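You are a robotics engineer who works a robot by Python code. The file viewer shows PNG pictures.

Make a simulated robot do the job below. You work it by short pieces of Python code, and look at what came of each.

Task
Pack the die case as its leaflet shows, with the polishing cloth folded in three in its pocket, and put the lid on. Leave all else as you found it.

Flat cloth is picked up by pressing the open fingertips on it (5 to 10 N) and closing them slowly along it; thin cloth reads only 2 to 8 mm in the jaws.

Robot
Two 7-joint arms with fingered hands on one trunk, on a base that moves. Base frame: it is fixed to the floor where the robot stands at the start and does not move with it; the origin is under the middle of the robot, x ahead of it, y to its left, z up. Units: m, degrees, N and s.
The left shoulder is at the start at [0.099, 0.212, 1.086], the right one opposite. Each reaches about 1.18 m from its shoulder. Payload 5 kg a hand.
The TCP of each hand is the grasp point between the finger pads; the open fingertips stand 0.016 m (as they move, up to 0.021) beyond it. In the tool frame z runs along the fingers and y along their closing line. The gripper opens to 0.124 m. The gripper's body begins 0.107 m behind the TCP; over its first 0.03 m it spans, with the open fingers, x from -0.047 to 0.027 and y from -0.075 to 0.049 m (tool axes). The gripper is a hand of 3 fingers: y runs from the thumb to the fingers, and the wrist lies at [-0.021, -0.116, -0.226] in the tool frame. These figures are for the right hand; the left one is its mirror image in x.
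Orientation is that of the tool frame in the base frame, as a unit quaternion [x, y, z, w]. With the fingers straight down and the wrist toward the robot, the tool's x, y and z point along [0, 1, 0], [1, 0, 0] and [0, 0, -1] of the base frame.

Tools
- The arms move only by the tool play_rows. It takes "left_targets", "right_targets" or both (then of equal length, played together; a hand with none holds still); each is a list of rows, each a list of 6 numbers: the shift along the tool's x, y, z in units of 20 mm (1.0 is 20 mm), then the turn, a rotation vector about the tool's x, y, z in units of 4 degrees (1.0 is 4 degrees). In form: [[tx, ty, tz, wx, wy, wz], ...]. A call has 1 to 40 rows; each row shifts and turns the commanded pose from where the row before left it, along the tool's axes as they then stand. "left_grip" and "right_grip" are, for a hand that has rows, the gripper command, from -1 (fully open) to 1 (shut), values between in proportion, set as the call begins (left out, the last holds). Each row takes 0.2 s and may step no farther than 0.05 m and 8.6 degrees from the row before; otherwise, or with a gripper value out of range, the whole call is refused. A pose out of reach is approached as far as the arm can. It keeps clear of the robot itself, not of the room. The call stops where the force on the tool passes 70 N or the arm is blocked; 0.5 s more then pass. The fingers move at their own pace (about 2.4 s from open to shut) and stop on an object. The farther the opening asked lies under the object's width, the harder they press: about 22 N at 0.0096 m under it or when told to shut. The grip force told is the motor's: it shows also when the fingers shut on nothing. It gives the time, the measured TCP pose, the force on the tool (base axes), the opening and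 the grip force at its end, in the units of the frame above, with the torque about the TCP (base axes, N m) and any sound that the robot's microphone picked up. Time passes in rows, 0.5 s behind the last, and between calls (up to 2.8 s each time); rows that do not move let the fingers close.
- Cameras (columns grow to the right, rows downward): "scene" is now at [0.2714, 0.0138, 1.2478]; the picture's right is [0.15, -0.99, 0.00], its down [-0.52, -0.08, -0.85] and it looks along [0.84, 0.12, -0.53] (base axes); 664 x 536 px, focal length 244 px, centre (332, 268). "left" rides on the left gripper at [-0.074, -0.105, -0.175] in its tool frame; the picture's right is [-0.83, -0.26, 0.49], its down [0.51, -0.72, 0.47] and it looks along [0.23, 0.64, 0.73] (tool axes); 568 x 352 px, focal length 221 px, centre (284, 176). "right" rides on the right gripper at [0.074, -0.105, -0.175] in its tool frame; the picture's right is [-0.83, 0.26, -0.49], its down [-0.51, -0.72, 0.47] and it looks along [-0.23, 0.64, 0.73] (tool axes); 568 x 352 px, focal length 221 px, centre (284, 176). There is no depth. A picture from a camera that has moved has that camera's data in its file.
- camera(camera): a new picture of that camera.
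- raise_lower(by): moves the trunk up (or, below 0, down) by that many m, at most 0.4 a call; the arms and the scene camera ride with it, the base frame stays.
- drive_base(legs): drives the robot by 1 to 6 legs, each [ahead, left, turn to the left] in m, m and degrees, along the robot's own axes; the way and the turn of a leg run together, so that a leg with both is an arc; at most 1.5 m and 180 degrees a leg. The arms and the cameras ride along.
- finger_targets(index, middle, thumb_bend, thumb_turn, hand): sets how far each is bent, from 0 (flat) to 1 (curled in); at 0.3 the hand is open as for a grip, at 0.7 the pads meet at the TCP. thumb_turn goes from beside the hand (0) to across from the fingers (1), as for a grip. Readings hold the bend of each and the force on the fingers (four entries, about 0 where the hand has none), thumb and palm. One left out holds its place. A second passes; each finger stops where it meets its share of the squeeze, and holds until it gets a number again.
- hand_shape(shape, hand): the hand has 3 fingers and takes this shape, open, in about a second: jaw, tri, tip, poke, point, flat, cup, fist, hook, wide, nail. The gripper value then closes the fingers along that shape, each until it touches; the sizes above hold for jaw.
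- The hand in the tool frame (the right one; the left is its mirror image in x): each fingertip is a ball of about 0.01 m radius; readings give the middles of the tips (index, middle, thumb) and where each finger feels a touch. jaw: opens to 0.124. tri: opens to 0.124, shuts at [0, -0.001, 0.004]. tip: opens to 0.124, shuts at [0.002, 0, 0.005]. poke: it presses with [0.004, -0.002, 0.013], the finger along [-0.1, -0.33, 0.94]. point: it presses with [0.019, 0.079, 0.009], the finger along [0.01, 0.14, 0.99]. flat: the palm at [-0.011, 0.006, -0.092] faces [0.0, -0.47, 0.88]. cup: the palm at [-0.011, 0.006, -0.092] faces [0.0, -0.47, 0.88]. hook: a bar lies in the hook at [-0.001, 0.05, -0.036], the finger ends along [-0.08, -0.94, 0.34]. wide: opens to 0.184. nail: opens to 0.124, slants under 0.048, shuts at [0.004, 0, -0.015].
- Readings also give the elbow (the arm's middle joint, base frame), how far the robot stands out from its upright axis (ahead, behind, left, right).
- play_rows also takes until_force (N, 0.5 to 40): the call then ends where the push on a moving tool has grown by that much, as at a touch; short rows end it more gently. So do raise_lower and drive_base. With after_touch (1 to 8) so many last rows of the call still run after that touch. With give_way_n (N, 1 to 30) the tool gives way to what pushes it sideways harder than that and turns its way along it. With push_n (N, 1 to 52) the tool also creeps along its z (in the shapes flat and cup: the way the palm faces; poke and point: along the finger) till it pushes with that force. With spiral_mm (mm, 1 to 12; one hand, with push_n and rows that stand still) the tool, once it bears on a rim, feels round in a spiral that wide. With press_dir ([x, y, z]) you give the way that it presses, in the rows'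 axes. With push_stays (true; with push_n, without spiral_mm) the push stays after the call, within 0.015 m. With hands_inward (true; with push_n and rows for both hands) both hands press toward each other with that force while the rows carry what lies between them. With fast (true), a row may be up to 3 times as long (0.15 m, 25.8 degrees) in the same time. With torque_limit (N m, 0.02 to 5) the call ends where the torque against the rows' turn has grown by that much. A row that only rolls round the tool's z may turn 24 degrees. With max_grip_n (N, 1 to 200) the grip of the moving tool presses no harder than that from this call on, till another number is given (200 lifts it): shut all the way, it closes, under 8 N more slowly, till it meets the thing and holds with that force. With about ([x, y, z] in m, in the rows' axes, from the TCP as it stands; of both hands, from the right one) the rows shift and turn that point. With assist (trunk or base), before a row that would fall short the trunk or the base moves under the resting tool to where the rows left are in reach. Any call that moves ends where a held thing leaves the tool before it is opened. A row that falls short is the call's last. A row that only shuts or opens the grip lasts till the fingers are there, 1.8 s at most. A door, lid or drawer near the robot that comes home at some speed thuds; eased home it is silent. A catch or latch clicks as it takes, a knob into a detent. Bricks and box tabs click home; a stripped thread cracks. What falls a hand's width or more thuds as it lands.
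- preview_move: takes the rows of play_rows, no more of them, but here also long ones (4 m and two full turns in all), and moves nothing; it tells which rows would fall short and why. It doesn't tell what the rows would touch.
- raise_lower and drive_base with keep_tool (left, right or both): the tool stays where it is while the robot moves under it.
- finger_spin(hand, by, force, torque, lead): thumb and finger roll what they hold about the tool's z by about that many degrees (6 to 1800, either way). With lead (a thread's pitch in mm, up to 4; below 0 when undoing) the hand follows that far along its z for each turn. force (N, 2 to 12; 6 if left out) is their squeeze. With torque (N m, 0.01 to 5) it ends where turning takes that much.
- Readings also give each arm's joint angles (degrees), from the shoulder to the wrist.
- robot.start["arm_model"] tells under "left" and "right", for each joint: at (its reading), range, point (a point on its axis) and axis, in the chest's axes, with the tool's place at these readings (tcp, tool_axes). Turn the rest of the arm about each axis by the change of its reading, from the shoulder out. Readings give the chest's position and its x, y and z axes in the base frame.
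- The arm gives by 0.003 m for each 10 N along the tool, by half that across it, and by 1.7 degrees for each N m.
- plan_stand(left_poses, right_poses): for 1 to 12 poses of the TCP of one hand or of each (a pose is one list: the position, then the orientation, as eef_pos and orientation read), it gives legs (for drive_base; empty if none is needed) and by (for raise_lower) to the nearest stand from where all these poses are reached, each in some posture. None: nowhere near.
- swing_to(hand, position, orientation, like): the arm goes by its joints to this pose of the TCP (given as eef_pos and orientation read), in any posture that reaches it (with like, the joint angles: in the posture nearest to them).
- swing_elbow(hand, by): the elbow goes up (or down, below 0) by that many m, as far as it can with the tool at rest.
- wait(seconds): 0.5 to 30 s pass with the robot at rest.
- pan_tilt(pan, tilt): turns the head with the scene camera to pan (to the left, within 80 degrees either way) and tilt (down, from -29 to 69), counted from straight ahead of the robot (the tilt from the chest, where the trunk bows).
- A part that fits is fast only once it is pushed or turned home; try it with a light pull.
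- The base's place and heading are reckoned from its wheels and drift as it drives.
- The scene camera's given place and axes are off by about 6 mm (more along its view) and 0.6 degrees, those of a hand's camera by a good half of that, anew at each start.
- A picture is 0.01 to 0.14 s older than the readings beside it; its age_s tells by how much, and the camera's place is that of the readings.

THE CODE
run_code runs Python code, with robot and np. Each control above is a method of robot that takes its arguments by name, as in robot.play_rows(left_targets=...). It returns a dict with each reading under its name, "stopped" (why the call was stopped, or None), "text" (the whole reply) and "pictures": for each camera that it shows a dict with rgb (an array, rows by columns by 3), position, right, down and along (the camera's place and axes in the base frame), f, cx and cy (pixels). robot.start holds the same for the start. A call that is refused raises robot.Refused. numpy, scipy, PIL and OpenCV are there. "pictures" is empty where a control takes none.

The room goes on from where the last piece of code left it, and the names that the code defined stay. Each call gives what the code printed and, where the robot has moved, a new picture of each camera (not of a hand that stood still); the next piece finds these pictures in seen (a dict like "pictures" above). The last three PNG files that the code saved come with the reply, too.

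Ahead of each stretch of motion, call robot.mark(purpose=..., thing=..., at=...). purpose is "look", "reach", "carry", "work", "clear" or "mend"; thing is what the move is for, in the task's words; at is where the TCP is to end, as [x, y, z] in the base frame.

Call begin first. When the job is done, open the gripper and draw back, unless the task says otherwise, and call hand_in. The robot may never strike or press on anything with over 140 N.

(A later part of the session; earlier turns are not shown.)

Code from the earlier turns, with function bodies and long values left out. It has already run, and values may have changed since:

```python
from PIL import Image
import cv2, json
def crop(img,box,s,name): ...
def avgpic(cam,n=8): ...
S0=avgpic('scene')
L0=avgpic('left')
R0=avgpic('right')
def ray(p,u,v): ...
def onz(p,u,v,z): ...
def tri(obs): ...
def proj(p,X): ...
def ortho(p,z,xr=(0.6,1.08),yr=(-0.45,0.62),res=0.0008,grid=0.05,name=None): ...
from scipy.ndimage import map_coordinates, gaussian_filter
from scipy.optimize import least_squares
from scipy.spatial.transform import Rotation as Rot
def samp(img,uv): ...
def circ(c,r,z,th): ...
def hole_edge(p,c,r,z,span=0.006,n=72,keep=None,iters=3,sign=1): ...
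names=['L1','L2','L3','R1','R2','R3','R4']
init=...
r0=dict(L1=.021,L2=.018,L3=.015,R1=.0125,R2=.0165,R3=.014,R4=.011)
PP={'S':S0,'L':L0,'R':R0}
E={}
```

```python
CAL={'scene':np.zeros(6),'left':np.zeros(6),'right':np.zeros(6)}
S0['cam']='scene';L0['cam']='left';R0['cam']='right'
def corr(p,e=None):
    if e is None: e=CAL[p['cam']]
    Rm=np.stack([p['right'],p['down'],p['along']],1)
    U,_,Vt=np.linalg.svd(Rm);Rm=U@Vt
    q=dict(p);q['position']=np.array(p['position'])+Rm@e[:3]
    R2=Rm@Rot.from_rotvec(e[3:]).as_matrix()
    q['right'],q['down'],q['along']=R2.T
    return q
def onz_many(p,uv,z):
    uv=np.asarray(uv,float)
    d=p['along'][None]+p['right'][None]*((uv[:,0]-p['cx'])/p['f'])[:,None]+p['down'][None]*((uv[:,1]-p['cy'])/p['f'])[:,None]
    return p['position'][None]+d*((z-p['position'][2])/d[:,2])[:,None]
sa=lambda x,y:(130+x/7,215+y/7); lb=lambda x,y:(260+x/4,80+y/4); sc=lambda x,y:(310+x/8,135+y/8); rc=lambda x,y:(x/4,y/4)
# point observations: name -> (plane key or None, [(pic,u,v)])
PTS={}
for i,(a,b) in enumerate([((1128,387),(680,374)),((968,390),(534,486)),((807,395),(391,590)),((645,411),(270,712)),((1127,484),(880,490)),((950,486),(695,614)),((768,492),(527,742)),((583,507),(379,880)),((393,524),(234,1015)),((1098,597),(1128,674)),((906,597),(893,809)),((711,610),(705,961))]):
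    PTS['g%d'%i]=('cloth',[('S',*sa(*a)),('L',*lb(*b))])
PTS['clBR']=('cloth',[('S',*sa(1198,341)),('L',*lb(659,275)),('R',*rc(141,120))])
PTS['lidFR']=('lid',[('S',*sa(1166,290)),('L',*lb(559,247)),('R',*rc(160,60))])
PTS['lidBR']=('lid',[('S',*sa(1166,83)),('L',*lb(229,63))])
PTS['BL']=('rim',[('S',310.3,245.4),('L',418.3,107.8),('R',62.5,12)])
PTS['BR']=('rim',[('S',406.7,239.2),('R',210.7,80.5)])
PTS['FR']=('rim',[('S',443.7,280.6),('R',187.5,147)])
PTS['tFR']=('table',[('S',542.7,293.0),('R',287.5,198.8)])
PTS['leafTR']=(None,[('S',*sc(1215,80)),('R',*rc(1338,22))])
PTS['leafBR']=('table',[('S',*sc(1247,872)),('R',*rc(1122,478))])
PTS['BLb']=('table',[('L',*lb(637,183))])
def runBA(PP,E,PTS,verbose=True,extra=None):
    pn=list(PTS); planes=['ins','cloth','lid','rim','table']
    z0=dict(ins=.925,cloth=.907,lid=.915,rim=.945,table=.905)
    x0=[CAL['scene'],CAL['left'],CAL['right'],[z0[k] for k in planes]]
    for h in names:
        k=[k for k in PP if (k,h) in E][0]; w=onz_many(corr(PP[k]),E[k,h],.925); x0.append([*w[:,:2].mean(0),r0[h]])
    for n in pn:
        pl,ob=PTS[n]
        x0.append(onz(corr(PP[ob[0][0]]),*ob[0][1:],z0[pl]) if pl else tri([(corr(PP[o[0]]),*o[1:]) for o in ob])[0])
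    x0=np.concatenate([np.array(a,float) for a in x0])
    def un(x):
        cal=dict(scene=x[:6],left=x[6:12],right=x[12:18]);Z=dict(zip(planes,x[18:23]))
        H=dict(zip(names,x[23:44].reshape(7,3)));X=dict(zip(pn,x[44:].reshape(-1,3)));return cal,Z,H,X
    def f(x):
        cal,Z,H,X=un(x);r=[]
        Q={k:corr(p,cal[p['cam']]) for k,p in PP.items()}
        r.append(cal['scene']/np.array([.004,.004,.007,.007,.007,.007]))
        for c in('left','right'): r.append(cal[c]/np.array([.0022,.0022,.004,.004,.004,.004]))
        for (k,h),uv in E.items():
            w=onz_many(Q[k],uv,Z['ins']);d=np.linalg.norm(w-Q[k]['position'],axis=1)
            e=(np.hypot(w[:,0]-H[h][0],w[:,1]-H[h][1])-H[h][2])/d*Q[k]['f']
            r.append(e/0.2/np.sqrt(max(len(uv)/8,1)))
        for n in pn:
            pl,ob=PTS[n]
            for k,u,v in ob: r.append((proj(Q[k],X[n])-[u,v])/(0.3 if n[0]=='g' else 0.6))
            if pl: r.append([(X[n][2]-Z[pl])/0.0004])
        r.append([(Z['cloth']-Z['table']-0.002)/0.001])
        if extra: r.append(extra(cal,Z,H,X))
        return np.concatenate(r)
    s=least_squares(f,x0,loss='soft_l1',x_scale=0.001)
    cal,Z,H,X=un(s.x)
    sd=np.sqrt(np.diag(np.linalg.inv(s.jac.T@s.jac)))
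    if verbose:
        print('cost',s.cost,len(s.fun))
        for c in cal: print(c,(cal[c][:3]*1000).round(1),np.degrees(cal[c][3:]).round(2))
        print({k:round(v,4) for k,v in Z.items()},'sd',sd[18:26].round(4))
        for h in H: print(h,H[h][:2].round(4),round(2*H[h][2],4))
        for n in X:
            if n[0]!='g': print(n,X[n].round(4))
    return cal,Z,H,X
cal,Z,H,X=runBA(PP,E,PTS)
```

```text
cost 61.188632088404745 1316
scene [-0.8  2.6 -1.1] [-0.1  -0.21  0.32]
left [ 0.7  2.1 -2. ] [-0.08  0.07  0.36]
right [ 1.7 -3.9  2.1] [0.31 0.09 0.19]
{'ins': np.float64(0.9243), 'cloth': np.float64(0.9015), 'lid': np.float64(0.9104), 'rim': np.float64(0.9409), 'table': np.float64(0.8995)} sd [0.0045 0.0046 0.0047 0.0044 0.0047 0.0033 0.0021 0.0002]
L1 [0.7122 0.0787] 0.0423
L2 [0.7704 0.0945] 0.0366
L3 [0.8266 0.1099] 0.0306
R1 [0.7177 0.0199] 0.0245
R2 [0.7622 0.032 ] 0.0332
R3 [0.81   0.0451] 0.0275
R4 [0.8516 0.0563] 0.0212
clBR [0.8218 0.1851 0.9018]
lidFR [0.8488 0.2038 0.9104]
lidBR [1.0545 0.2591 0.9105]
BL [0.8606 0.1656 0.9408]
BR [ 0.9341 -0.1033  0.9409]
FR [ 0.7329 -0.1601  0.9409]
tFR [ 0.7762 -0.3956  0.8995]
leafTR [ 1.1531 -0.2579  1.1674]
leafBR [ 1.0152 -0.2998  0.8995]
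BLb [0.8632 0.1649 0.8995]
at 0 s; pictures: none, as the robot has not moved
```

```python
CAL=cal
ZT=Z['table'];ZI=Z['ins'];ZR=Z['rim']
def zoom(p,c,half=20,s=12):
    u0=int(round(c[0]))-half;v0=int(round(c[1]))-half
    im=Image.fromarray(p['rgb']).crop((u0,v0,u0+2*half,v0+2*half)).resize((2*half*s,2*half*s),Image.BICUBIC)
    return np.array(im),lambda uv:((np.asarray(uv)-[u0,v0])*s)
def drawpts(im,uv,col=(0,255,255),r=1):
    for a in uv: cv2.circle(im,(int(round(a[0])),int(round(a[1]))),r,col,-1)
def cylview(p,c,r,zb,zt,half=20,s=8,draw=True,gain=1.3):
    q=corr(p);im,T=zoom(q,proj(q,[c[0],c[1],(zb+zt)/2]),half,s)
    im=np.clip(im*gain,0,255).astype(np.uint8)
    th=np.linspace(0,2*np.pi,36,endpoint=False)
    if draw:
        drawpts(im,T(proj(q,circ(c,r,zt,th))));drawpts(im,T(proj(q,circ(c,r,zb,th))),(255,0,255))
    return im
Sq,Lq,Rq=corr(S0),corr(L0),corr(R0)
tops={'B39':[(Lq,250+560/4,406/4),(Rq,60+128/5,55/5)],'B33':[(Lq,250+412/4,340/4),(Sq,*sa(1265,108))],'W18':[(Lq,250+518/4,330/4),(Sq,*sa(1320,146))],
'W30':[(Rq,851/4,520/4),(Sq,290+885/6,215+316/6)],'B21':[(Rq,947/4,490/4),(Sq,290+930/6,215+245/6)],'B27':[(Rq,1069/4,594/4),(Sq,290+1170/6,215+282/6)],'W24':[(Rq,1086/4,675/4),(Sq,290+1293/6,215+353/6)]}
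D={}
for k,o in tops.items():
    t=tri(o);print(k,t);D[k]=onz(o[0][0],*o[0][1:],ZT+(0.016 if k[0]=='B' else 0.02))
rows=[]
for k in D:
    p=L0 if k in('B39','B33','W18') else R0
    rows.append(np.vstack([cylview(p,D[k],int(k[1:])/2000,ZT,D[k][2],20 if p is L0 else 12,6 if p is L0 else 10),cylview(S0,D[k],int(k[1:])/2000,ZT,D[k][2],12,10)]))
Image.fromarray(np.hstack(rows)).save('a.png')
print(D)
```

```text
B39 (array([0.919 , 0.1751, 0.9209]), array([0.0009, 0.0009]))
B33 (array([1.0049, 0.1966, 0.9214]), array([0.0007, 0.0007]))
W18 (array([0.9709, 0.163 , 0.9197]), array([0.0001, 0.0001]))
W30 (array([ 0.8232, -0.1715,  0.9184]), array([0.0008, 0.0008]))
B21 (array([ 0.8833, -0.2034,  0.9207]), array([0.0017, 0.0017]))
B27 (array([ 0.8623, -0.2969,  0.9216]), array([0.0013, 0.0013]))
W24 (array([ 0.8152, -0.327 ,  0.9188]), array([0.0009, 0.0009]))
{'B39': array([0.92290364, 0.17323255, 0.91548986]), 'B33': array([1.01122363, 0.19516799, 0.91548986]), 'W18': array([0.97124333, 0.16286255, 0.91948986]), 'W30': array([ 0.82130727, -0.17221922,  0.91948986]), 'B21': array([ 0.88685953, -0.20400308,  0.91548986]), 'B27': array([ 0.86700163, -0.29846954,  0.91548986]), 'W24': array([ 0.81369745, -0.32735218,  0.91948986])}
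at 0 s; pictures: a.png
```

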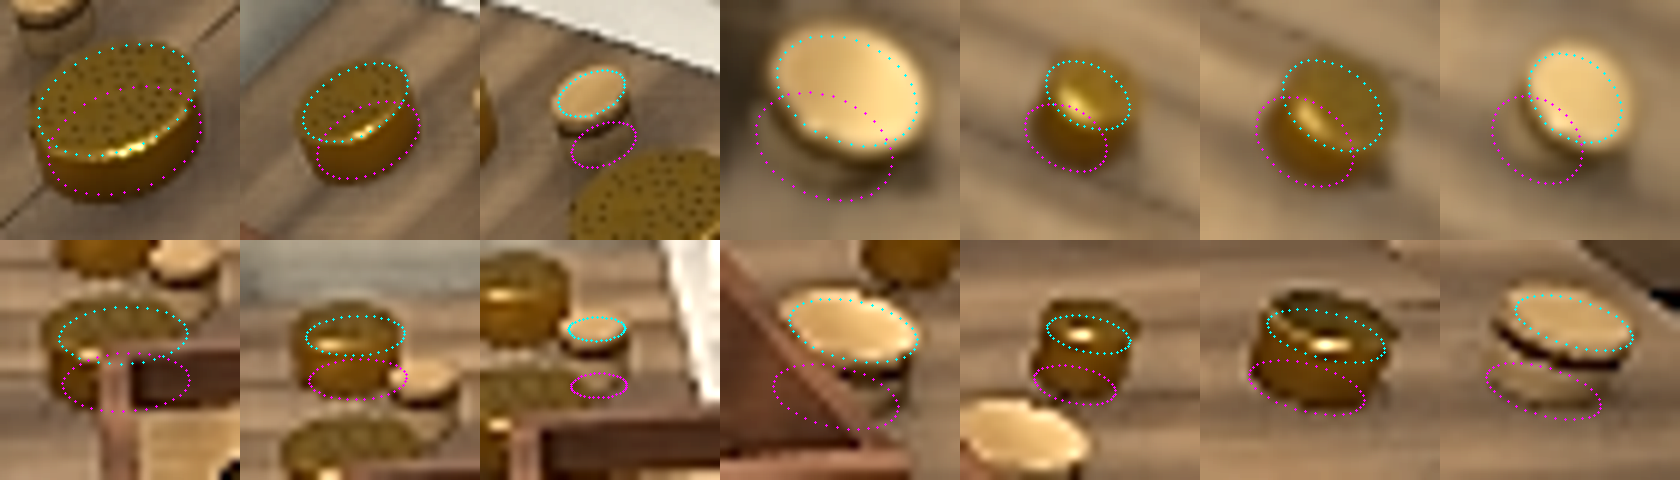

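```python
from scipy.optimize import minimize
def sil(q,c,r,zb,zt,n=64):
    th=np.linspace(0,2*np.pi,n,endpoint=False)
    P2=np.vstack([proj(q,circ(c,r,zt,th)),proj(q,circ(c,r,zb,th))])
    h=cv2.convexHull(P2.astype(np.float32),returnPoints=False)[:,0]
    H2=P2[h];H2=np.vstack([H2,H2[:1]]);s=np.r_[0,np.cumsum(np.linalg.norm(np.diff(H2,axis=0),axis=1))]
    t=np.linspace(0,s[-1],n,endpoint=False);C=np.stack([np.interp(t,s,H2[:,0]),np.interp(t,s,H2[:,1])],1)
    Tn=np.roll(C,-1,0)-np.roll(C,1,0);N=np.stack([Tn[:,1],-Tn[:,0]],1);N/=np.linalg.norm(N,axis=1)[:,None]
    if ((C-C.mean(0))*N).sum()<0:N=-N
    return C,N
def brass(p):
    f=p['rgb'].astype(float);return 1-(f[...,2]+3)/((f[...,0]+f[...,1])/2+3)
def fitbrass(p,c,r,zb,h,fix_h=None):
    q=corr(p);G=gaussian_filter(brass(p),0.5)
    from scipy.ndimage import spline_filter
    G=spline_filter(G,3)
    sm=lambda uv:map_coordinates(G,[uv[:,1]-.5,uv[:,0]-.5],order=3,prefilter=False,mode='nearest')
    def cost(x):
        x=x/1000
        C,N=sil(q,x[:2],x[2],zb,zb+(fix_h or x[3]));return -np.mean(sm(C-0.6*N)-sm(C+0.6*N))
    x0=np.array([c[0],c[1],r,h])*1000
    s=minimize(cost,x0,method='Nelder-Mead',options=dict(initial_simplex=np.vstack([x0,x0+np.eye(4)*1.0]),xatol=.01,fatol=1e-6))
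    return s.x/1000
for k in ['B39','B33','B21','B27']:
    p=L0 if k in('B39','B33') else R0
    c=tri(tops[k])[0]
    print(k,fitbrass(p,c,int(k[1:])/2000+.0005,ZT,.02).round(4),fitbrass(S0,c,int(k[1:])/2000+.0005,ZT,.02).round(4))
for k in ['W18','W30','W24']:
    p=L0 if k=='W18' else R0
    c=tri(tops[k])[0]
    for pp in (p,S0):
        a=hole_edge(corr(pp),c,int(k[1:])/2000+.0005,ZT+.0195,span=.004,sign=-1);print(k,a[0].round(4),round(2*a[1],4),a[3])
```

```text
B39 [0.9218 0.1749 0.0209 0.0175] [0.9216 0.1763 0.0203 0.0198]
B33 [1.01   0.1967 0.0176 0.0181] [1.0124 0.1988 0.0173 0.0194]
B21 [ 0.8901 -0.2053  0.0111  0.0169] [ 0.8908 -0.2052  0.0116  0.0189]
B27 [ 0.8698 -0.3012  0.0139  0.0175] [ 0.87   -0.3003  0.0146  0.0192]
W18 [0.972  0.1632] 0.0208 0.0004272816013921858
W18 [0.9732 0.1646] 0.0228 0.0008492843914944709
W30 [ 0.8228 -0.1722] 0.0337 0.0005396240304864386
W30 [ 0.8246 -0.172 ] 0.0326 0.0005285099056616458
W24 [ 0.8155 -0.3289] 0.0271 0.00047066204797731656
W24 [ 0.8146 -0.3265] 0.03 0.0014566961444193933
at 0 s; pictures: none, as the robot has not moved
```

```python
yaw=np.radians(15.4);eb=np.array([np.cos(yaw),np.sin(yaw),0]);ea=np.array([np.sin(yaw),-np.cos(yaw),0]);FL=np.array([0.6591,0.1101,0])
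ab=lambda X:np.array([(np.asarray(X)[:2]-FL[:2])@ea[:2],(np.asarray(X)[:2]-FL[:2])@eb[:2]]).round(4)
W3=lambda a,b,z:FL+a*ea+b*eb+np.array([0,0,z])
la=lambda x,y:(250+x/4,y/4)
print('wall floor',ab(onz(Sq,246,387,0)),ab(onz(Sq,330,378,0)),ab(onz(Sq,418,368,0)))
print('table back',ab(onz(Lq,*la(330,332),ZT)),ab(onz(Lq,*la(415,260),ZT)),ab(onz(Lq,*la(540,148),ZT)))
print('leaf base front-left',ab(onz(Lq,*la(742,360),ZT)),ab(onz(Lq,*la(600,315),ZT)))
print('leaf BR, TR',ab(X['leafBR']),ab(X['leafTR']))
print('table front',ab(X['tFR']),ab(onz(Sq,*sa(68,793),ZT)),'back-left',ab(onz(Sq,*sa(548,138),ZT)))
print('cloth',[ab(onz(Sq,*sa(*u),ZT+.002)) for u in [(133,744),(1183,658),(1198,341),(398,391)]])
print('lid',[ab(onz(Sq,*sa(*u),Z['lid'])) for u in [(436,331),(1166,290),(1166,83),(597,107)]])
print('divider',tri([(Lq,*la(1012,150)),(Rq,*rc(572,217)),(Sq,290+413/6,215+178/6)]),ab(tri([(Lq,*la(1012,150)),(Rq,*rc(572,217)),(Sq,290+413/6,215+178/6)])[0]))
def orthoc(p,z,ar,br,res=0.0004,grid=0.01,name=None,gain=1.0,lab=2):
    q=corr(p);As=np.arange(ar[0],ar[1],res);Bs=np.arange(br[1],br[0],-res)
    B,A=np.meshgrid(Bs,As,indexing='ij');W=FL+A[...,None]*ea+B[...,None]*eb+[0,0,z]
    uv=proj(q,W)-.5
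    im=cv2.remap(p['rgb'],uv[...,0].astype(np.float32),uv[...,1].astype(np.float32),cv2.INTER_CUBIC)
    im[((W-q['position'])@q['along'])<0.01]=0
    im=np.clip(im*gain,0,255).astype(np.uint8)
    if grid:
        ov=im.copy()
        for i in range(int(np.ceil(br[0]/grid)),int(br[1]/grid)+1):
            r=int(round((br[1]-i*grid)/res));cv2.line(ov,(0,r),(im.shape[1],r),(0,255,255),1)
            if i%lab==0:
                for I in(im,ov):cv2.putText(I,'%d'%round(i*grid*1000),(0,r-2),0,0.4,(255,255,255))
        for i in range(int(np.ceil(ar[0]/grid)),int(ar[1]/grid)+1):
            c=int(round((i*grid-ar[0])/res));cv2.line(ov,(c,0),(c,im.shape[0]),(0,255,255),1)
            if i%lab==0:
                for I in(im,ov):cv2.putText(I,'%d'%round(i*grid*1000),(c+2,10),0,0.4,(255,255,255))
        im=cv2.addWeighted(im,0.82,ov,0.18,0)
    if name: Image.fromarray(im).save(name)
    return im
Image.fromarray(np.hstack([orthoc(R0,ZR,(-.02,.30),(-.02,.23),gain=1.3),orthoc(S0,ZR,(-.02,.30),(-.02,.23),gain=1.3)])).save('a.png')
Image.fromarray(np.hstack([orthoc(L0,ZI,(-.02,.18),(0.05,.23),res=.0003,gain=1.3),orthoc(R0,ZI,(-.02,.18),(0.05,.23),res=.0003,gain=1.3)])).save('b.png')

def quat_head(h,tilt=0,side=0):
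    h=np.radians(h);y=np.array([np.cos(h),np.sin(h),0]);z=np.array([0,0,-1.]);x=np.cross(y,z)
    return Rot.from_matrix(np.stack([x,y,z],1))*Rot.from_rotvec(np.radians([tilt,side,0]))
ST=dict(robot.start)
def pose(hand): return np.array(ST[hand+'_eef_pos'],float),Rot.from_quat(ST[hand+'_orientation'])
def rows_from(p0,R0_,poses):
    rows=[];p,Rr=p0,R0_
    for q,Q in poses:
        rows.append([*(Rr.inv().apply(q-p)/0.02),*(np.degrees((Rr.inv()*Q).as_rotvec())/4)]);p,Rr=q,Q
    return [[float(a) for a in r] for r in rows]
pL,RL=pose('left')
r=robot.preview_move(left_targets=rows_from(pL,RL,[(np.array([0.922,0.175,0.99]),quat_head(40)),(np.array([0.922,0.175,0.92]),quat_head(40))]))
print(r)
```

```text
wall floor [-0.3872  0.4297] [0.0712 0.4249] [0.5853 0.4232]
table back [0.0082 0.4299] [0.0652 0.4242] [0.1499 0.4198]
leaf base front-left [0.0667 0.2384] [0.0669 0.3061]
leaf BR, TR [0.4898 0.2344] [0.486  0.3786]
table front [ 0.5186 -0.0214] [-0.3414 -0.0201] back-left [-0.3428  0.4207]
cloth [array([-0.3313, -0.0044]), array([-0.0347, -0.0067]), array([-0.0272,  0.1786]), array([-0.3268,  0.1822])]
lid [array([-0.3203,  0.2107]), array([-0.039 ,  0.2053]), array([-0.0389,  0.4221]), array([-0.3194,  0.4304])]
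divider (array([0.8896, 0.0305, 0.9369]), array([0.0021, 0.0024, 0.0008])) [0.138  0.2011]
{'stopped': None, 'text': 'every row is in reach\nleft fingertips at the last pose, as now bent (base frame): [[0.982, 0.213, 0.916], [0.966, 0.232, 0.915], [0.867, 0.128, 0.918]]', 'every row is in reach': '', 'left fingertips at the last pose, as now bent (base frame)': [[0.982, 0.213, 0.916], [0.966, 0.232, 0.915], [0.867, 0.128, 0.918]], 'pictures': {}}
at 0 s; pictures: scene, a.png, b.png
```

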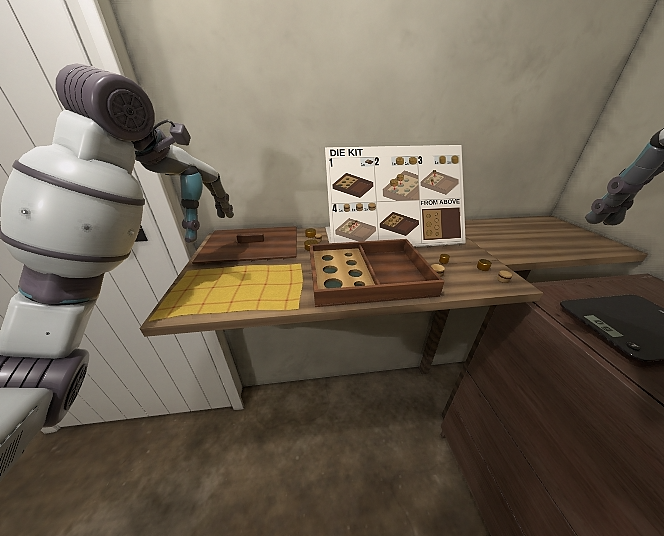

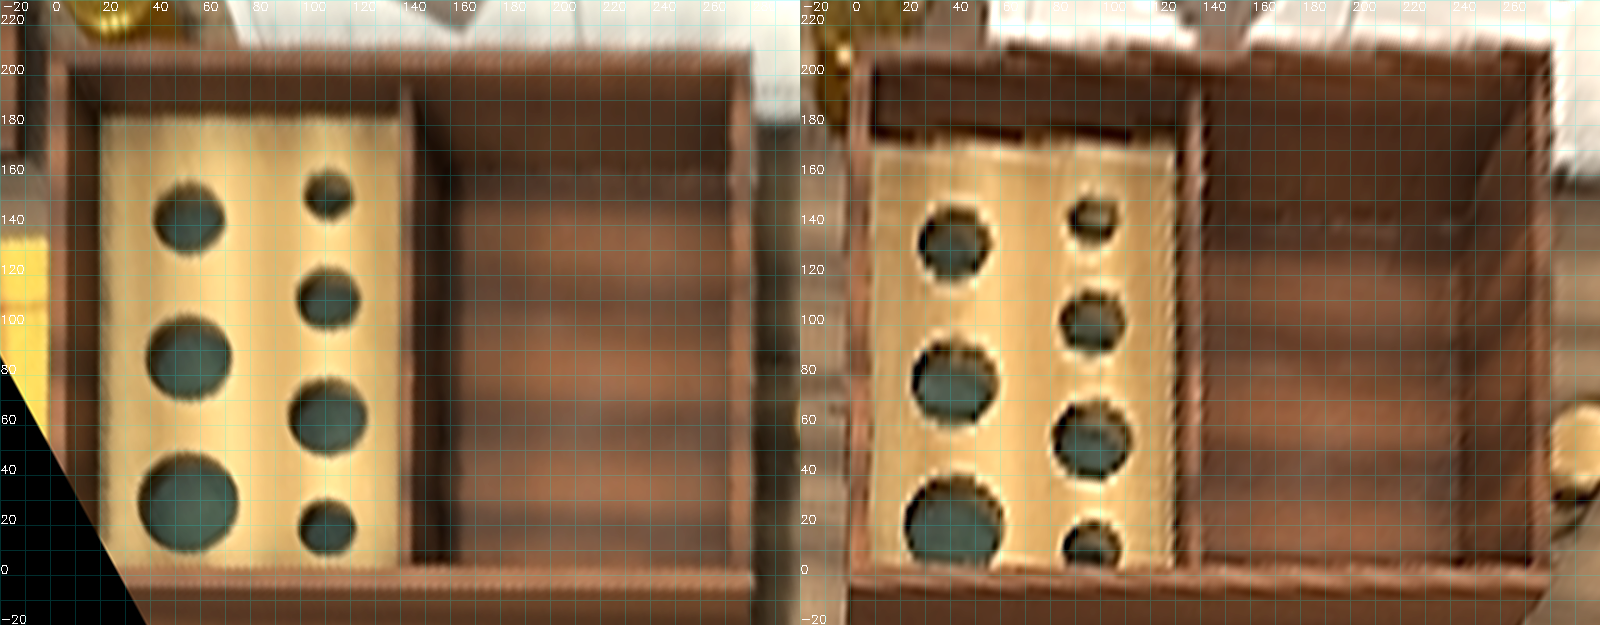

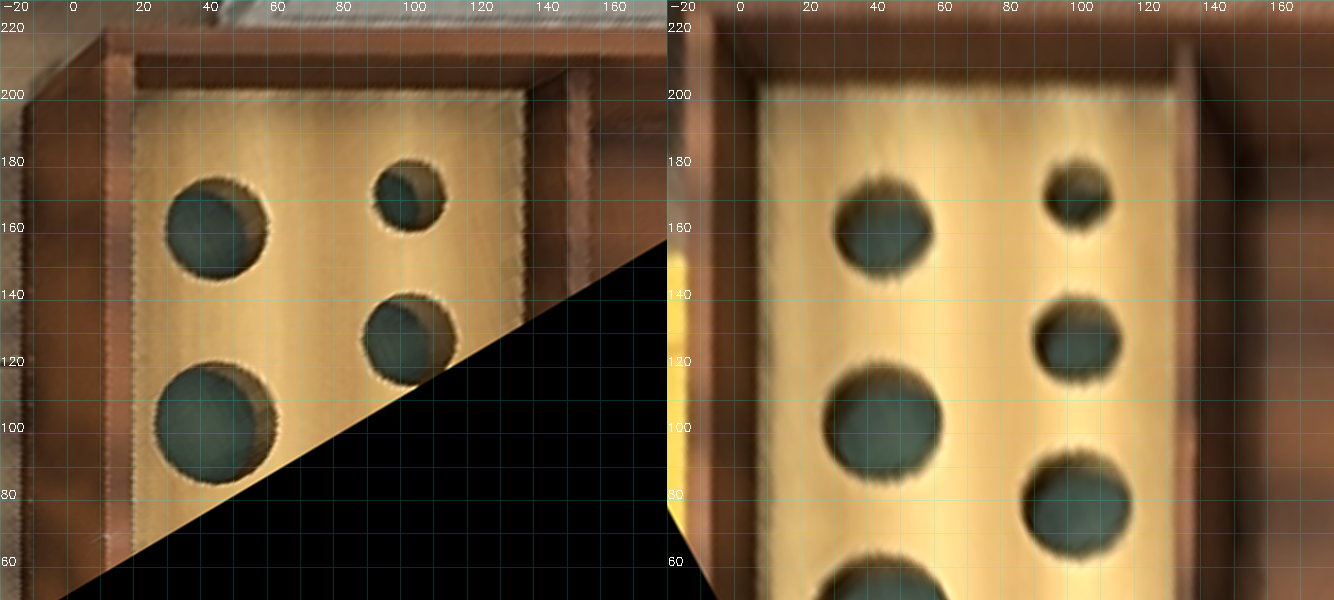

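```python
AM=robot.start['arm_model']
def fk(hand,q,st=None):
    st=st or ST;m=AM[hand];dq=np.radians(np.array(q)-m['at'])
    Rr=np.eye(3);t=np.zeros(3);pts=[];axs=[]
    for i in range(7):
        pt=Rr@np.array(m['point'][i])+t;ax=Rr@np.array(m['axis'][i]);ax/=np.linalg.norm(ax);pts.append(pt);axs.append(ax)
        Q=Rot.from_rotvec(ax*dq[i]).as_matrix();Rr=Q@Rr;t=Q@(t-pt)+pt
    C=np.array(st['chest axes']).T;c=np.array(st['chest position'])
    tcp=C@(Rr@np.array(m['tcp'])+t)+c;Rt=C@Rr@np.array(m['tool_axes']).T
    return tcp,Rot.from_matrix(Rt),np.array(pts)@C.T+c,np.array(axs)@C.T
def ik(hand,q,p,Q,st=None,it=40):
    q=np.array(q,float);rg=np.array(AM[hand]['range'])
    for _ in range(it):
        t,Rt,pts,axs=fk(hand,q,st)
        e=np.r_[p-t,0.3*(Q*Rt.inv()).as_rotvec()]
        if np.linalg.norm(e)<1e-4:break
        J=np.vstack([np.cross(axs,t-pts).T,0.3*axs.T])
        dq=J.T@np.linalg.solve(J@J.T+1e-4*np.eye(6),e)
        dq*=min(1,0.1/np.abs(dq).max())
        q=np.clip(q+np.degrees(dq),rg[:,0],rg[:,1])
    return q,np.linalg.norm(e),pts[3]
from scipy.spatial.transform import Slerp
def simpath(hand,wps,st=None,q=None):
    q=q if q is not None else ST[hand+'_joint angles'];p0,R0_,_,_=fk(hand,q,st)
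    for p,Q in wps:
        p=np.array(p,float);sl=Slerp([0,1],Rot.concatenate([R0_,Q]))
        for s in np.linspace(0,1,12)[1:]: q,e,el=ik(hand,q,p0+(p-p0)*s,sl(s),st)
        print(hand,p.round(3),q.round(0),round(e,4),'elbow',el.round(3),'ab',ab(el));p0,R0_=p,Q
    return q
simpath('left',[((.922,.175,.99),quat_head(40)),((.922,.175,.92),quat_head(40)),((.712,.079,.94),quat_head(-30)),((1.01,.197,.92),quat_head(10)),((.77,.095,.94),quat_head(-20)),((.6,.42,.92),quat_head(15))])
simpath('right',[((.87,-.3,.92),quat_head(15)),((.827,.11,.94),quat_head(20)),((.89,-.205,.92),quat_head(40)),((.718,.02,.94),quat_head(75))])
def P7(p,Q): return [*map(float,p),*map(float,Q.as_quat())]
print(robot.plan_stand(left_poses=[P7((.922,.175,.92),quat_head(40)),P7((.712,.079,.94),quat_head(-30)),P7((1.01,.197,.92),quat_head(10)),P7((.6,.42,.92),quat_head(15))],right_poses=[P7((.87,-.3,.92),quat_head(15)),P7((.827,.11,.94),quat_head(20)),P7((.718,.02,.94),quat_head(75))]))
crop(S0['rgb'],(120,100,260,250),6,'a.png')
```

```text
left [0.922 0.175 0.99 ] [ 109.   21.  -44.   83.   23. -115.   65.] 0.0016 elbow [0.54  0.363 0.975] ab [-0.2752 -0.0475]
left [0.922 0.175 0.92 ] [ 103.   22.  -45.   84.   21. -112.   67.] 0.0 elbow [0.525 0.371 0.934] ab [-0.2876 -0.0602]
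left [0.712 0.079 0.94 ] [ 93.  34. -37. 119.  56. -98.  28.] 0.0 elbow [0.459 0.46  0.888] ab [-0.3904 -0.1004]
left [1.01  0.197 0.92 ] [106.  23. -43.  70.  33. -88.  35.] 0.0 elbow [0.531 0.376 0.96 ] ab [-0.29   -0.0526]
left [0.77  0.095 0.94 ] [ 95.  32. -38. 111.  50. -99.  31.] 0.0 elbow [0.472 0.446 0.896] ab [-0.3736 -0.0915]
left [0.6  0.42 0.92] [ 53.  75.  -0. 133.  59. -91.  53.] 0.0 elbow [0.169 0.674 0.977] ab [-0.6741 -0.3228]
right [ 0.87 -0.3   0.92] [-13. 136.  36.  94. 102. -33.  26.] 0.0 elbow [ 0.388 -0.53   1.298] ab [ 0.5451 -0.4312]
right [0.827 0.11  0.94 ] [-46. 147.  89.  96.  67. -70.  58.] 0.1439 elbow [ 0.515 -0.441  1.144] ab [ 0.4935 -0.285 ]
right [ 0.89  -0.205  0.92 ] [-52. 132.  95.  86.  92. -59.  -2.] 0.0 elbow [ 0.448 -0.539  1.1  ] ab [ 0.5701 -0.3762]
right [0.718 0.02  0.94 ] [-52. 142.  97. 104. 100. -61. -11.] 0.0 elbow [ 0.495 -0.481  1.104] ab [ 0.5258 -0.3151]
{'stopped': None, 'text': 'legs: [[0.075, 0.0, 0.0]]\nby: 0.0', 'legs': [[0.075, 0.0, 0.0]], 'by': 0.0, 'pictures': {}}
at 0 s; pictures: scene, a.png
```

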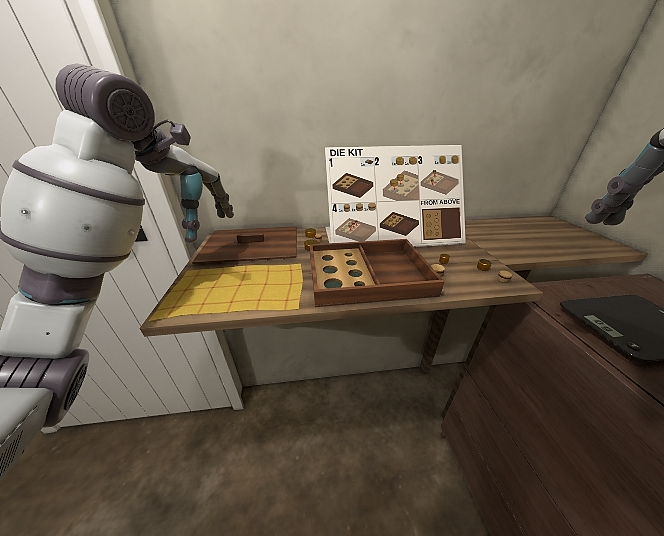

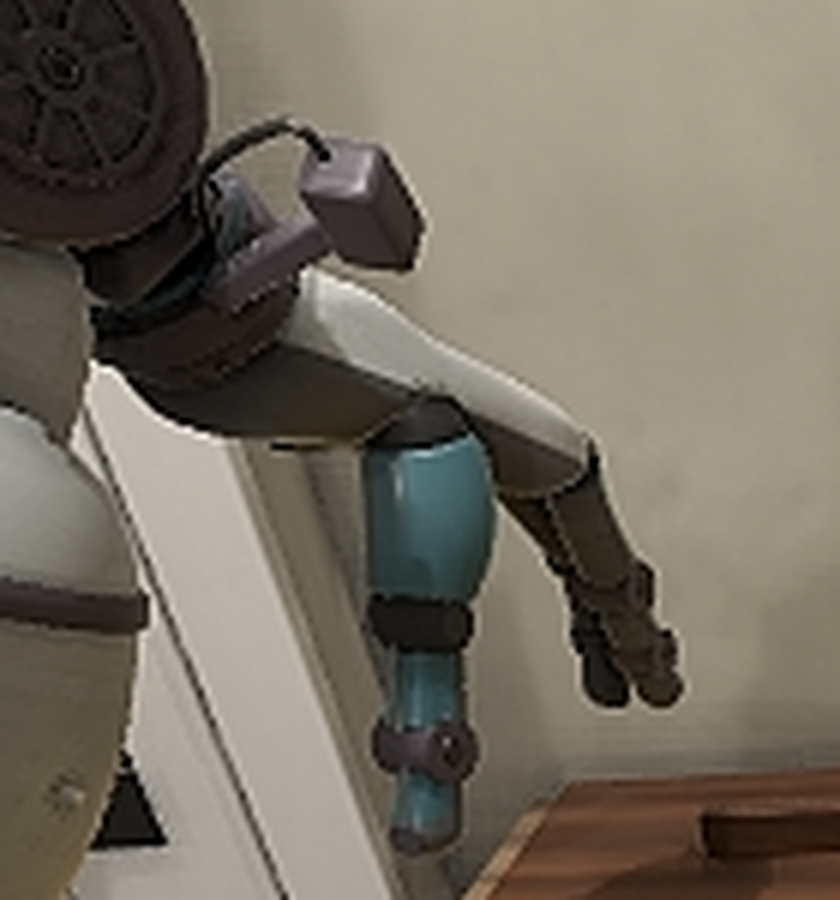

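```python
def ik_el(hand,q,p,Q,zel,st=None):
    rg=np.array(AM[hand]['range']);p=np.array(p,float)
    def f(q):
        t,Rt,pts,_=fk(hand,q,st);return np.r_[(p-t)*100,30*(Q*Rt.inv()).as_rotvec(),(pts[3][2]-zel)*3]
    s=least_squares(f,np.clip(q,rg[:,0]+1,rg[:,1]-1),bounds=(rg[:,0],rg[:,1]))
    return s.x,np.linalg.norm(s.fun[:6])/100,fk(hand,s.x,st)[2][3]
qn=np.array([110,40,-60,90,40,-90,30.])
for zel in(1.05,1.15,1.25):
  print(zel)
  for p,h in [((.922,.175,.99),40),((.922,.175,.92),40),((.712,.079,.94),-30),((1.01,.197,.92),10),((.6,.42,.92),15),((.92,.38,.93),15),((.80,0,.97),15)]:
    q,e,el=ik_el('left',qn,p,quat_head(h),zel);print('  L',p,h,q.round(0),round(e,4),el.round(3))
  for p,h in [((.87,-.3,.99),15),((.827,.11,.94),20),((.718,.02,.94),75)]:
    q,e,el=ik_el('right',qn,p,quat_head(h),zel);print('  R',p,h,q.round(0),round(e,4),el.round(3))
for p,h in [((1.01,.197,.92),10),((.6,.42,.92),15),((.712,.079,.94),-30)]:
    print(robot.preview_move(left_targets=rows_from(pL,RL,[(np.array(p),quat_head(h))]))['text'])
pR,RR=pose('right')
for p,h in [((.87,-.3,.92),15),((.827,.11,.94),20),((.718,.02,.94),75)]:
    print(robot.preview_move(right_targets=rows_from(pR,RR,[(np.array(p),quat_head(h))]))['text'])
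```

```text
1.05
  L (0.922, 0.175, 0.99) 40 [ 119.   28.  -63.   83.   41. -108.   76.] 0.0 [0.533 0.412 1.05 ]
  L (0.922, 0.175, 0.92) 40 [ 120.   31.  -73.   84.   45. -101.   83.] 0.0 [0.523 0.432 1.05 ]
  L (0.712, 0.079, 0.94) -30 [118.  48. -70. 119.  68. -76.  40.] 0.0 [0.443 0.544 1.05 ]
  L (1.01, 0.197, 0.92) 10 [120.  31. -70.  70.  52. -78.  47.] 0.0 [0.526 0.428 1.05 ]
  L (0.6, 0.42, 0.92) 15 [ 57.  84. -10. 133.  63. -83.  58.] 0.0 [0.151 0.688 1.05 ]
  L (0.92, 0.38, 0.93) 15 [117.  52. -68.  85.  57. -78.  46.] 0.0 [0.42  0.567 1.05 ]
  L (0.8, 0, 0.97) 15 [ 120.   25.  -69.  102.   49. -106.   79.] 0.0 [0.544 0.386 1.05 ]
  R (0.87, -0.3, 0.99) 15 [116.  52. -60.  92.  71. -78.  21.] 0.0 [ 0.416 -0.569  1.05 ]
  R (0.827, 0.11, 0.94) 20 [120.  20. -73.  93.  57. -82.  50.] 0.0 [ 0.558 -0.343  1.05 ]
  R (0.718, 0.02, 0.94) 75 [119.  37. -71. 104.  94. -69. -10.] 0.0 [ 0.5   -0.471  1.05 ]
1.15
  L (0.922, 0.175, 0.99) 40 [135.  32. -87.  83.  59. -97.  86.] 0.0 [0.519 0.435 1.15 ]
  L (0.922, 0.175, 0.92) 40 [135.  33. -97.  84.  61. -90.  92.] 0.0 [0.516 0.44  1.15 ]
  L (0.712, 0.079, 0.94) -30 [137.  50. -93. 119.  74. -63.  45.] 0.0 [0.429 0.554 1.15 ]
  L (1.01, 0.197, 0.92) 10 [136.  32. -99.  70.  70. -65.  54.] 0.0 [0.518 0.436 1.15 ]
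  L (0.6, 0.42, 0.92) 15 [ 170.   89. -126.  133.   64.  -77.   61.] 0.0001 [0.142 0.69  1.099]
  L (0.92, 0.38, 0.93) 15 [ 139.   53. -101.   85.   69.  -66.   53.] 0.0 [0.409 0.573 1.15 ]
  L (0.8, 0, 0.97) 15 [134.  28. -87. 102.  61. -94.  87.] 0.0 [0.533 0.405 1.15 ]
  R (0.87, -0.3, 0.99) 15 [139.  55. -92.  92.  83. -64.  24.] 0.0 [ 0.393 -0.584  1.15 ]
  R (0.827, 0.11, 0.94) 20 [134.  22. -91.  93.  67. -69.  57.] 0.0 [ 0.551 -0.357  1.15 ]
  R (0.718, 0.02, 0.94) 75 [136.  39. -93. 104. 105. -55. -12.] 0.0 [ 0.489 -0.482  1.15 ]
1.25
  L (0.922, 0.175, 0.99) 40 [ 150.   30. -112.   83.   75.  -84.   92.] 0.0 [0.499 0.421 1.25 ]
  L (0.922, 0.175, 0.92) 40 [ 151.   28. -121.   84.   76.  -76.   97.] 0.0 [0.504 0.41  1.25 ]
  L (0.712, 0.079, 0.94) -30 [ 156.   46. -116.  119.   79.  -50.   48.] 0.0 [0.412 0.536 1.25 ]
  L (1.01, 0.197, 0.92) 10 [ 151.   26. -129.   70.   90.  -49.   57.] 0.0 [0.51  0.397 1.25 ]
  L (0.6, 0.42, 0.92) 15 [ 170.   89. -126.  133.   64.  -77.   61.] 0.0002 [0.142 0.69  1.1  ]
  L (0.92, 0.38, 0.93) 15 [ 158.   47. -132.   85.   82.  -51.   57.] 0.0 [0.405 0.543 1.25 ]
  L (0.8, 0, 0.97) 15 [ 149.   27. -105.  102.   72.  -81.   92.] 0.0 [0.511 0.395 1.25 ]
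  R (0.87, -0.3, 0.99) 15 [ 160.   51. -123.   92.   96.  -49.   25.] 0.0 [ 0.378 -0.565  1.25 ]
  R (0.827, 0.11, 0.94) 20 [ 148.   20. -110.   93.   78.  -55.   62.] 0.0 [ 0.531 -0.339  1.25 ]
  R (0.718, 0.02, 0.94) 75 [ 152.   36. -114.  104.  121.  -42.  -20.] 0.0 [ 0.473 -0.463  1.25 ]
every row is in reach
left fingertips at the last pose, as now bent (base frame): [[1.081, 0.2, 0.916], [1.077, 0.225, 0.915], [0.939, 0.184, 0.918]]
every row is in reach
left fingertips at the last pose, as now bent (base frame): [[0.671, 0.429, 0.915], [0.664, 0.453, 0.914], [0.53, 0.401, 0.917]]
every row is in reach
left fingertips at the last pose, as now bent (base frame): [[0.769, 0.035, 0.935], [0.781, 0.057, 0.934], [0.649, 0.115, 0.937]]
every row is in reach
right fingertips at the last pose, as now bent (base frame): [[0.936, -0.273, 0.916], [0.944, -0.297, 0.915], [0.8, -0.319, 0.918]]
right hand would fall short: row 1 (row 1: joint 2 at its end (1 is at the shoulder); short by 0.112 m and 5.0 degrees; another posture of the arm reaches the last pose; with assist the robot looks for a place from which the rows are in reach)
right fingertips at the last pose, as now bent (base frame): [[0.891, 0.143, 0.936], [0.9, 0.12, 0.935], [0.759, 0.085, 0.938]]
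every row is in reach
right fingertips at the last pose, as now bent (base frame): [[0.728, 0.091, 0.936], [0.752, 0.085, 0.935], [0.699, -0.049, 0.938]]
at 0 s; pictures: scene
```

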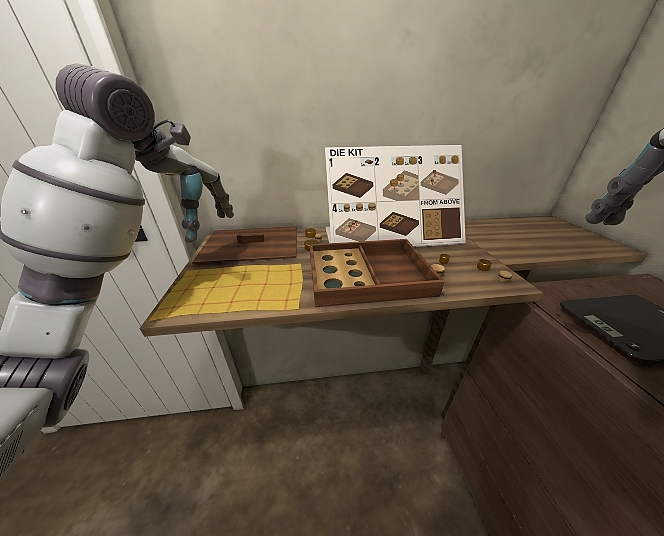

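```python
def upd(r,show=None):
    for k,v in r.items():
        if k not in('pictures','text'): ST[k]=v
    if r.get('stopped'): print('STOPPED:',r['stopped'])
    if show:
        h=show;p,Q=pose(h);y=Q.apply([0,1,0]);z=Q.apply([0,0,1])
        print(h,'t',ST['clock'],'pos',p,'ab',ab(p),'head %.1f'%np.degrees(np.arctan2(y[1],y[0])),'z',z.round(3),'F',ST[h+'_ft_force'],'M',ST[h+'_moment'],'w',ST[h+'_gripper_width'],'gf',ST[h+'_grip_force'])
        print('   q',ST[h+'_joint angles'],'elbow',ST[h+'_elbow'],'ff',ST[h+'_finger forces'],'tips',ST[h+'_fingertips'])
        ex=[l for l in r['text'].split('\n') if not any(l.startswith(s) for s in('clock','left_eef','right_eef','left_ori','right_ori','left_ft','right_ft','left_mom','right_mom','left_grip','right_grip','left_shape','right_shape','left_bend','right_bend','left_finger','right_finger','left_joint','right_joint','left_elbow','right_elbow','trunk','robot x','stands','chest','head pan'))]
        if ex: print('   ',ex)
    return r
def G(w): return float(np.clip(1-2*w/0.124,-1,1))
def path(p0,Q0,wps,v=0.035,w=7.0,blend=0.025,ease=True,vend=None,n=None):
    # smooth path through waypoints (pos,Rot); returns list of poses, one per row
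    Ps=[np.array(p0,float)]+[np.array(a[0],float) for a in wps];Qs=[Q0]+[a[1] for a in wps]
    seg=[max(np.linalg.norm(Ps[i+1]-Ps[i]),np.degrees((Qs[i].inv()*Qs[i+1]).magnitude())/w*v,1e-5) for i in range(len(wps))]
    s=np.r_[0,np.cumsum(seg)];L=s[-1];ds=min(0.001,L/50)
    t=np.linspace(0,L,int(L/ds)+2);Pm=np.array(Ps)
    C=np.stack([np.interp(t,s,Pm[:,i]) for i in range(3)],1)
    rv=np.array([(Q0.inv()*q).as_rotvec() for q in Qs]);RV=np.stack([np.interp(t,s,rv[:,i]) for i in range(3)],1)
    if len(wps)>1 and blend>0:
        k=max(1,min(int(blend/ds),len(t)//3))
        def sm(A):
            Ap=np.vstack([2*A[0]-A[k:0:-1],A,2*A[-1]-A[-2:-k-2:-1]]);ker=np.bartlett(2*k+1);ker/=ker.sum()
            return np.stack([np.convolve(Ap[:,i],ker,'valid') for i in range(3)],1)
        C=sm(C);RV=sm(RV)
    if n is None: n=max(1,int(np.ceil(L/v*(1.3 if ease else 1))))
    u=np.linspace(0,1,401);vel=np.minimum(1,np.minimum(0.25+u/0.3,0.15+(1-u)/0.35)) if ease else np.ones_like(u)
    S=np.cumsum(vel);S=(S-S[0])/(S[-1]-S[0])*L
    out=[]
    for i in range(1,n+1):
        x=np.interp(i/n,u,S)
        out.append((np.array([np.interp(x,t,C[:,j]) for j in range(3)]),Q0*Rot.from_rotvec([np.interp(x,t,RV[:,j]) for j in range(3)])))
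    return out
def go(hand,wps,grip=None,v=0.035,w=7.0,blend=0.025,ease=True,hold=0,n=None,show=True,**kw):
    p0,Q0=pose(hand);rows=rows_from(p0,Q0,path(p0,Q0,wps,v,w,blend,ease,n=n))+[[0.]*6]*hold
    a={hand+'_targets':rows}
    if grip is not None:a[hand+'_grip']=grip
    return upd(robot.play_rows(**a,**kw),hand if show else None)
def still(hand,n,grip=None,show=True,**kw):
    a={hand+'_targets':[[0.]*6]*n}
    if grip is not None:a[hand+'_grip']=grip
    return upd(robot.play_rows(**a,**kw),hand if show else None)
def pic(cam,n=6):
    p=avgpic(cam,n);p['cam']=cam
    if cam!='scene': p['tcp']=pose(cam);p['tips']=np.array(ST[cam+'_fingertips'])
    return p
def mark(purpose,thing,at): robot.mark(purpose=purpose,thing=thing,at=[round(float(a),4) for a in at])
tgt=np.array([0.915,0.178,1.0])
ql,e,el=ik_el('left',qn,tgt,quat_head(40),1.12);print(ql.round(0),el)
q0=np.array(ST['left_joint angles'])
for s in np.linspace(0,1,6):
    t,Rt,pts,_=fk('left',q0+(ql-q0)*s);print(t.round(3),ab(t),Rt.apply([0,0,1]).round(2),pts[3].round(3))
mark('reach','largest brass die',[0.922,0.175,0.92])
r=upd(robot.swing_to(hand='left',position=tgt.tolist(),orientation=quat_head(40).as_quat().tolist(),like=ql.tolist()),'left')
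L1p=pic('left')
crop(L1p['rgb'],(0,0,568,352),2,'a.png')
```

```text
[ 130.   32.  -78.   84.   54. -102.   83.] [0.52127024 0.43667201 1.12      ]
[0.755 0.369 1.035] [-0.2245  0.1613] [ 0.  0. -1.] [0.421 0.512 0.895]
[0.795 0.295 1.034] [-0.1422  0.1802] [-0.05 -0.04 -1.  ] [0.454 0.495 0.933]
[0.827 0.233 1.028] [-0.0741  0.1947] [-0.08 -0.06 -0.99] [0.481 0.479 0.976]
[0.855 0.19  1.017] [-0.0249  0.2106] [-0.09 -0.06 -0.99] [0.502 0.464 1.022]
[0.884 0.171 1.005] [0.0015 0.2329] [-0.06 -0.04 -1.  ] [0.515 0.45  1.07 ]
[0.915 0.178 1.   ] [0.0025 0.2647] [-0. -0. -1.] [0.521 0.437 1.12 ]
left t 2.8 pos [0.916 0.178 1.   ] ab [0.0028 0.2657] head 40.1 z [-0.004 -0.    -1.   ] F [0.4, 0.3, -0.8] M [0.01, 0.03, 0.02] w 0.1237 gf 0.0
   q [127.3, 31.6, -74.7, 83.6, 51.1, -104.1, 81.9] elbow [0.5251, 0.4329, 1.1036] ff [0.0, 0.0, 0.0, 0.0, 0.0, 0.0] tips [[-0.0092, 0.0714, 0.0041], [0.0164, 0.0708, 0.005], [0.0, -0.0716, 0.0022]]
at 3 s; pictures: scene, left, a.png
```

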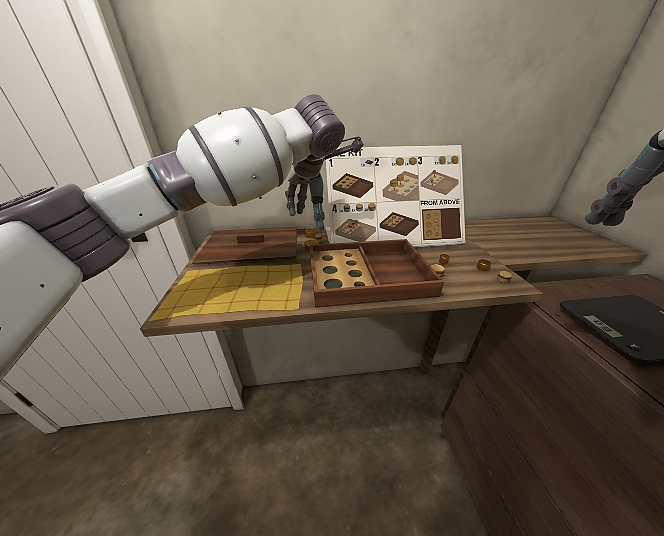

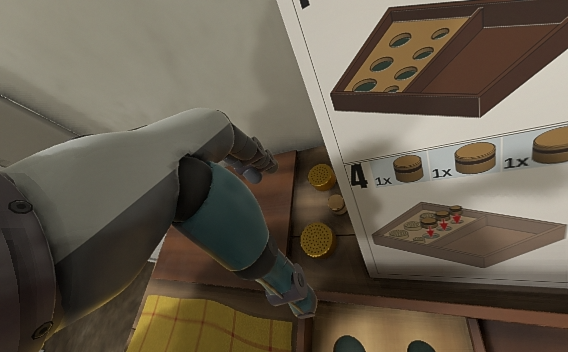

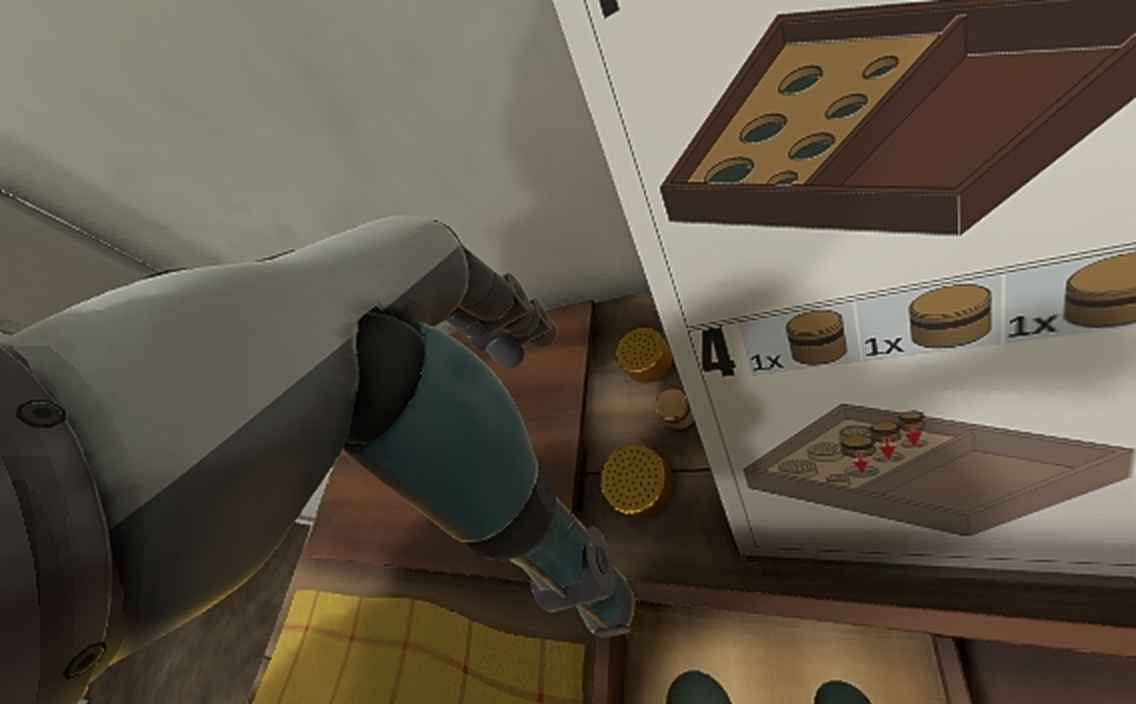

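```python
PP['L1']=L1p
DI={'B41':[0.9218,0.1749,0.0205],'B35':[1.010,0.1967,0.0175],'B23':[0.8901,-0.2053,0.0115],'B29':[0.8698,-0.3012,0.0145],'W20':[0.972,0.1632,0.01],'W32':[0.8228,-0.1722,0.016],'W26':[0.8155,-0.3289,0.013]}
def addbrass(key,n,h=0.018):
    p=PP[key];x=fitbrass(p,DI[n],DI[n][2],ZT,h,fix_h=h);uv=proj(corr(p),[x[0],x[1],ZT+h/2])
    PTS.setdefault(n,(None,[]))[1].append((key,*uv));print(key,n,x[:3].round(4));return x
for k,n in[('L','B41'),('L','B35'),('L1','B41'),('L1','B35'),('R','B23'),('S','B23'),('R','B29'),('S','B29')]: addbrass(k,n)
for h in('L3','R4'):
    c,r_,uvs,sd=hole_edge(corr(L1p),H[h],H[h][2],ZI,keep=lambda t:(t<85)|(t>325),n=120);print(h,c,r_,sd)
    ok=uvs[:,1]<349;E['L1',h]=uvs[ok]
Image.fromarray(np.hstack([cylview(L1p,DI[n],DI[n][2],ZT,ZT+(.018 if n[0]=='B' else .02),25,9,gain=1.8) for n in('B41','B35','W20')])).save('a.png')
orthoc(L1p,Z['lid'],(-.35,.1),(.14,.46),res=.0004,name='b.png',gain=1.8);
crop(L1p['rgb'],(360,120,568,200),7,'c.png')
```

```text
L B41 [0.9217 0.1749 0.0208]
L B35 [1.0101 0.1967 0.0176]
L1 B41 [0.9197 0.1761 0.0209]
L1 B35 [1.0087 0.1993 0.0195]
R B23 [ 0.8896 -0.2053  0.0109]
S B23 [ 0.8918 -0.2056  0.0118]
R B29 [ 0.8695 -0.3011  0.0138]
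S B29 [ 0.8712 -0.3009  0.015 ]
L3 [0.82466772 0.11088487] 0.015461719524632902 0.00012116845903583026
R4 [0.84974308 0.05724871] 0.010842082959397498 9.000759262899328e-05
at 3 s; pictures: a.png, b.png, c.png
```

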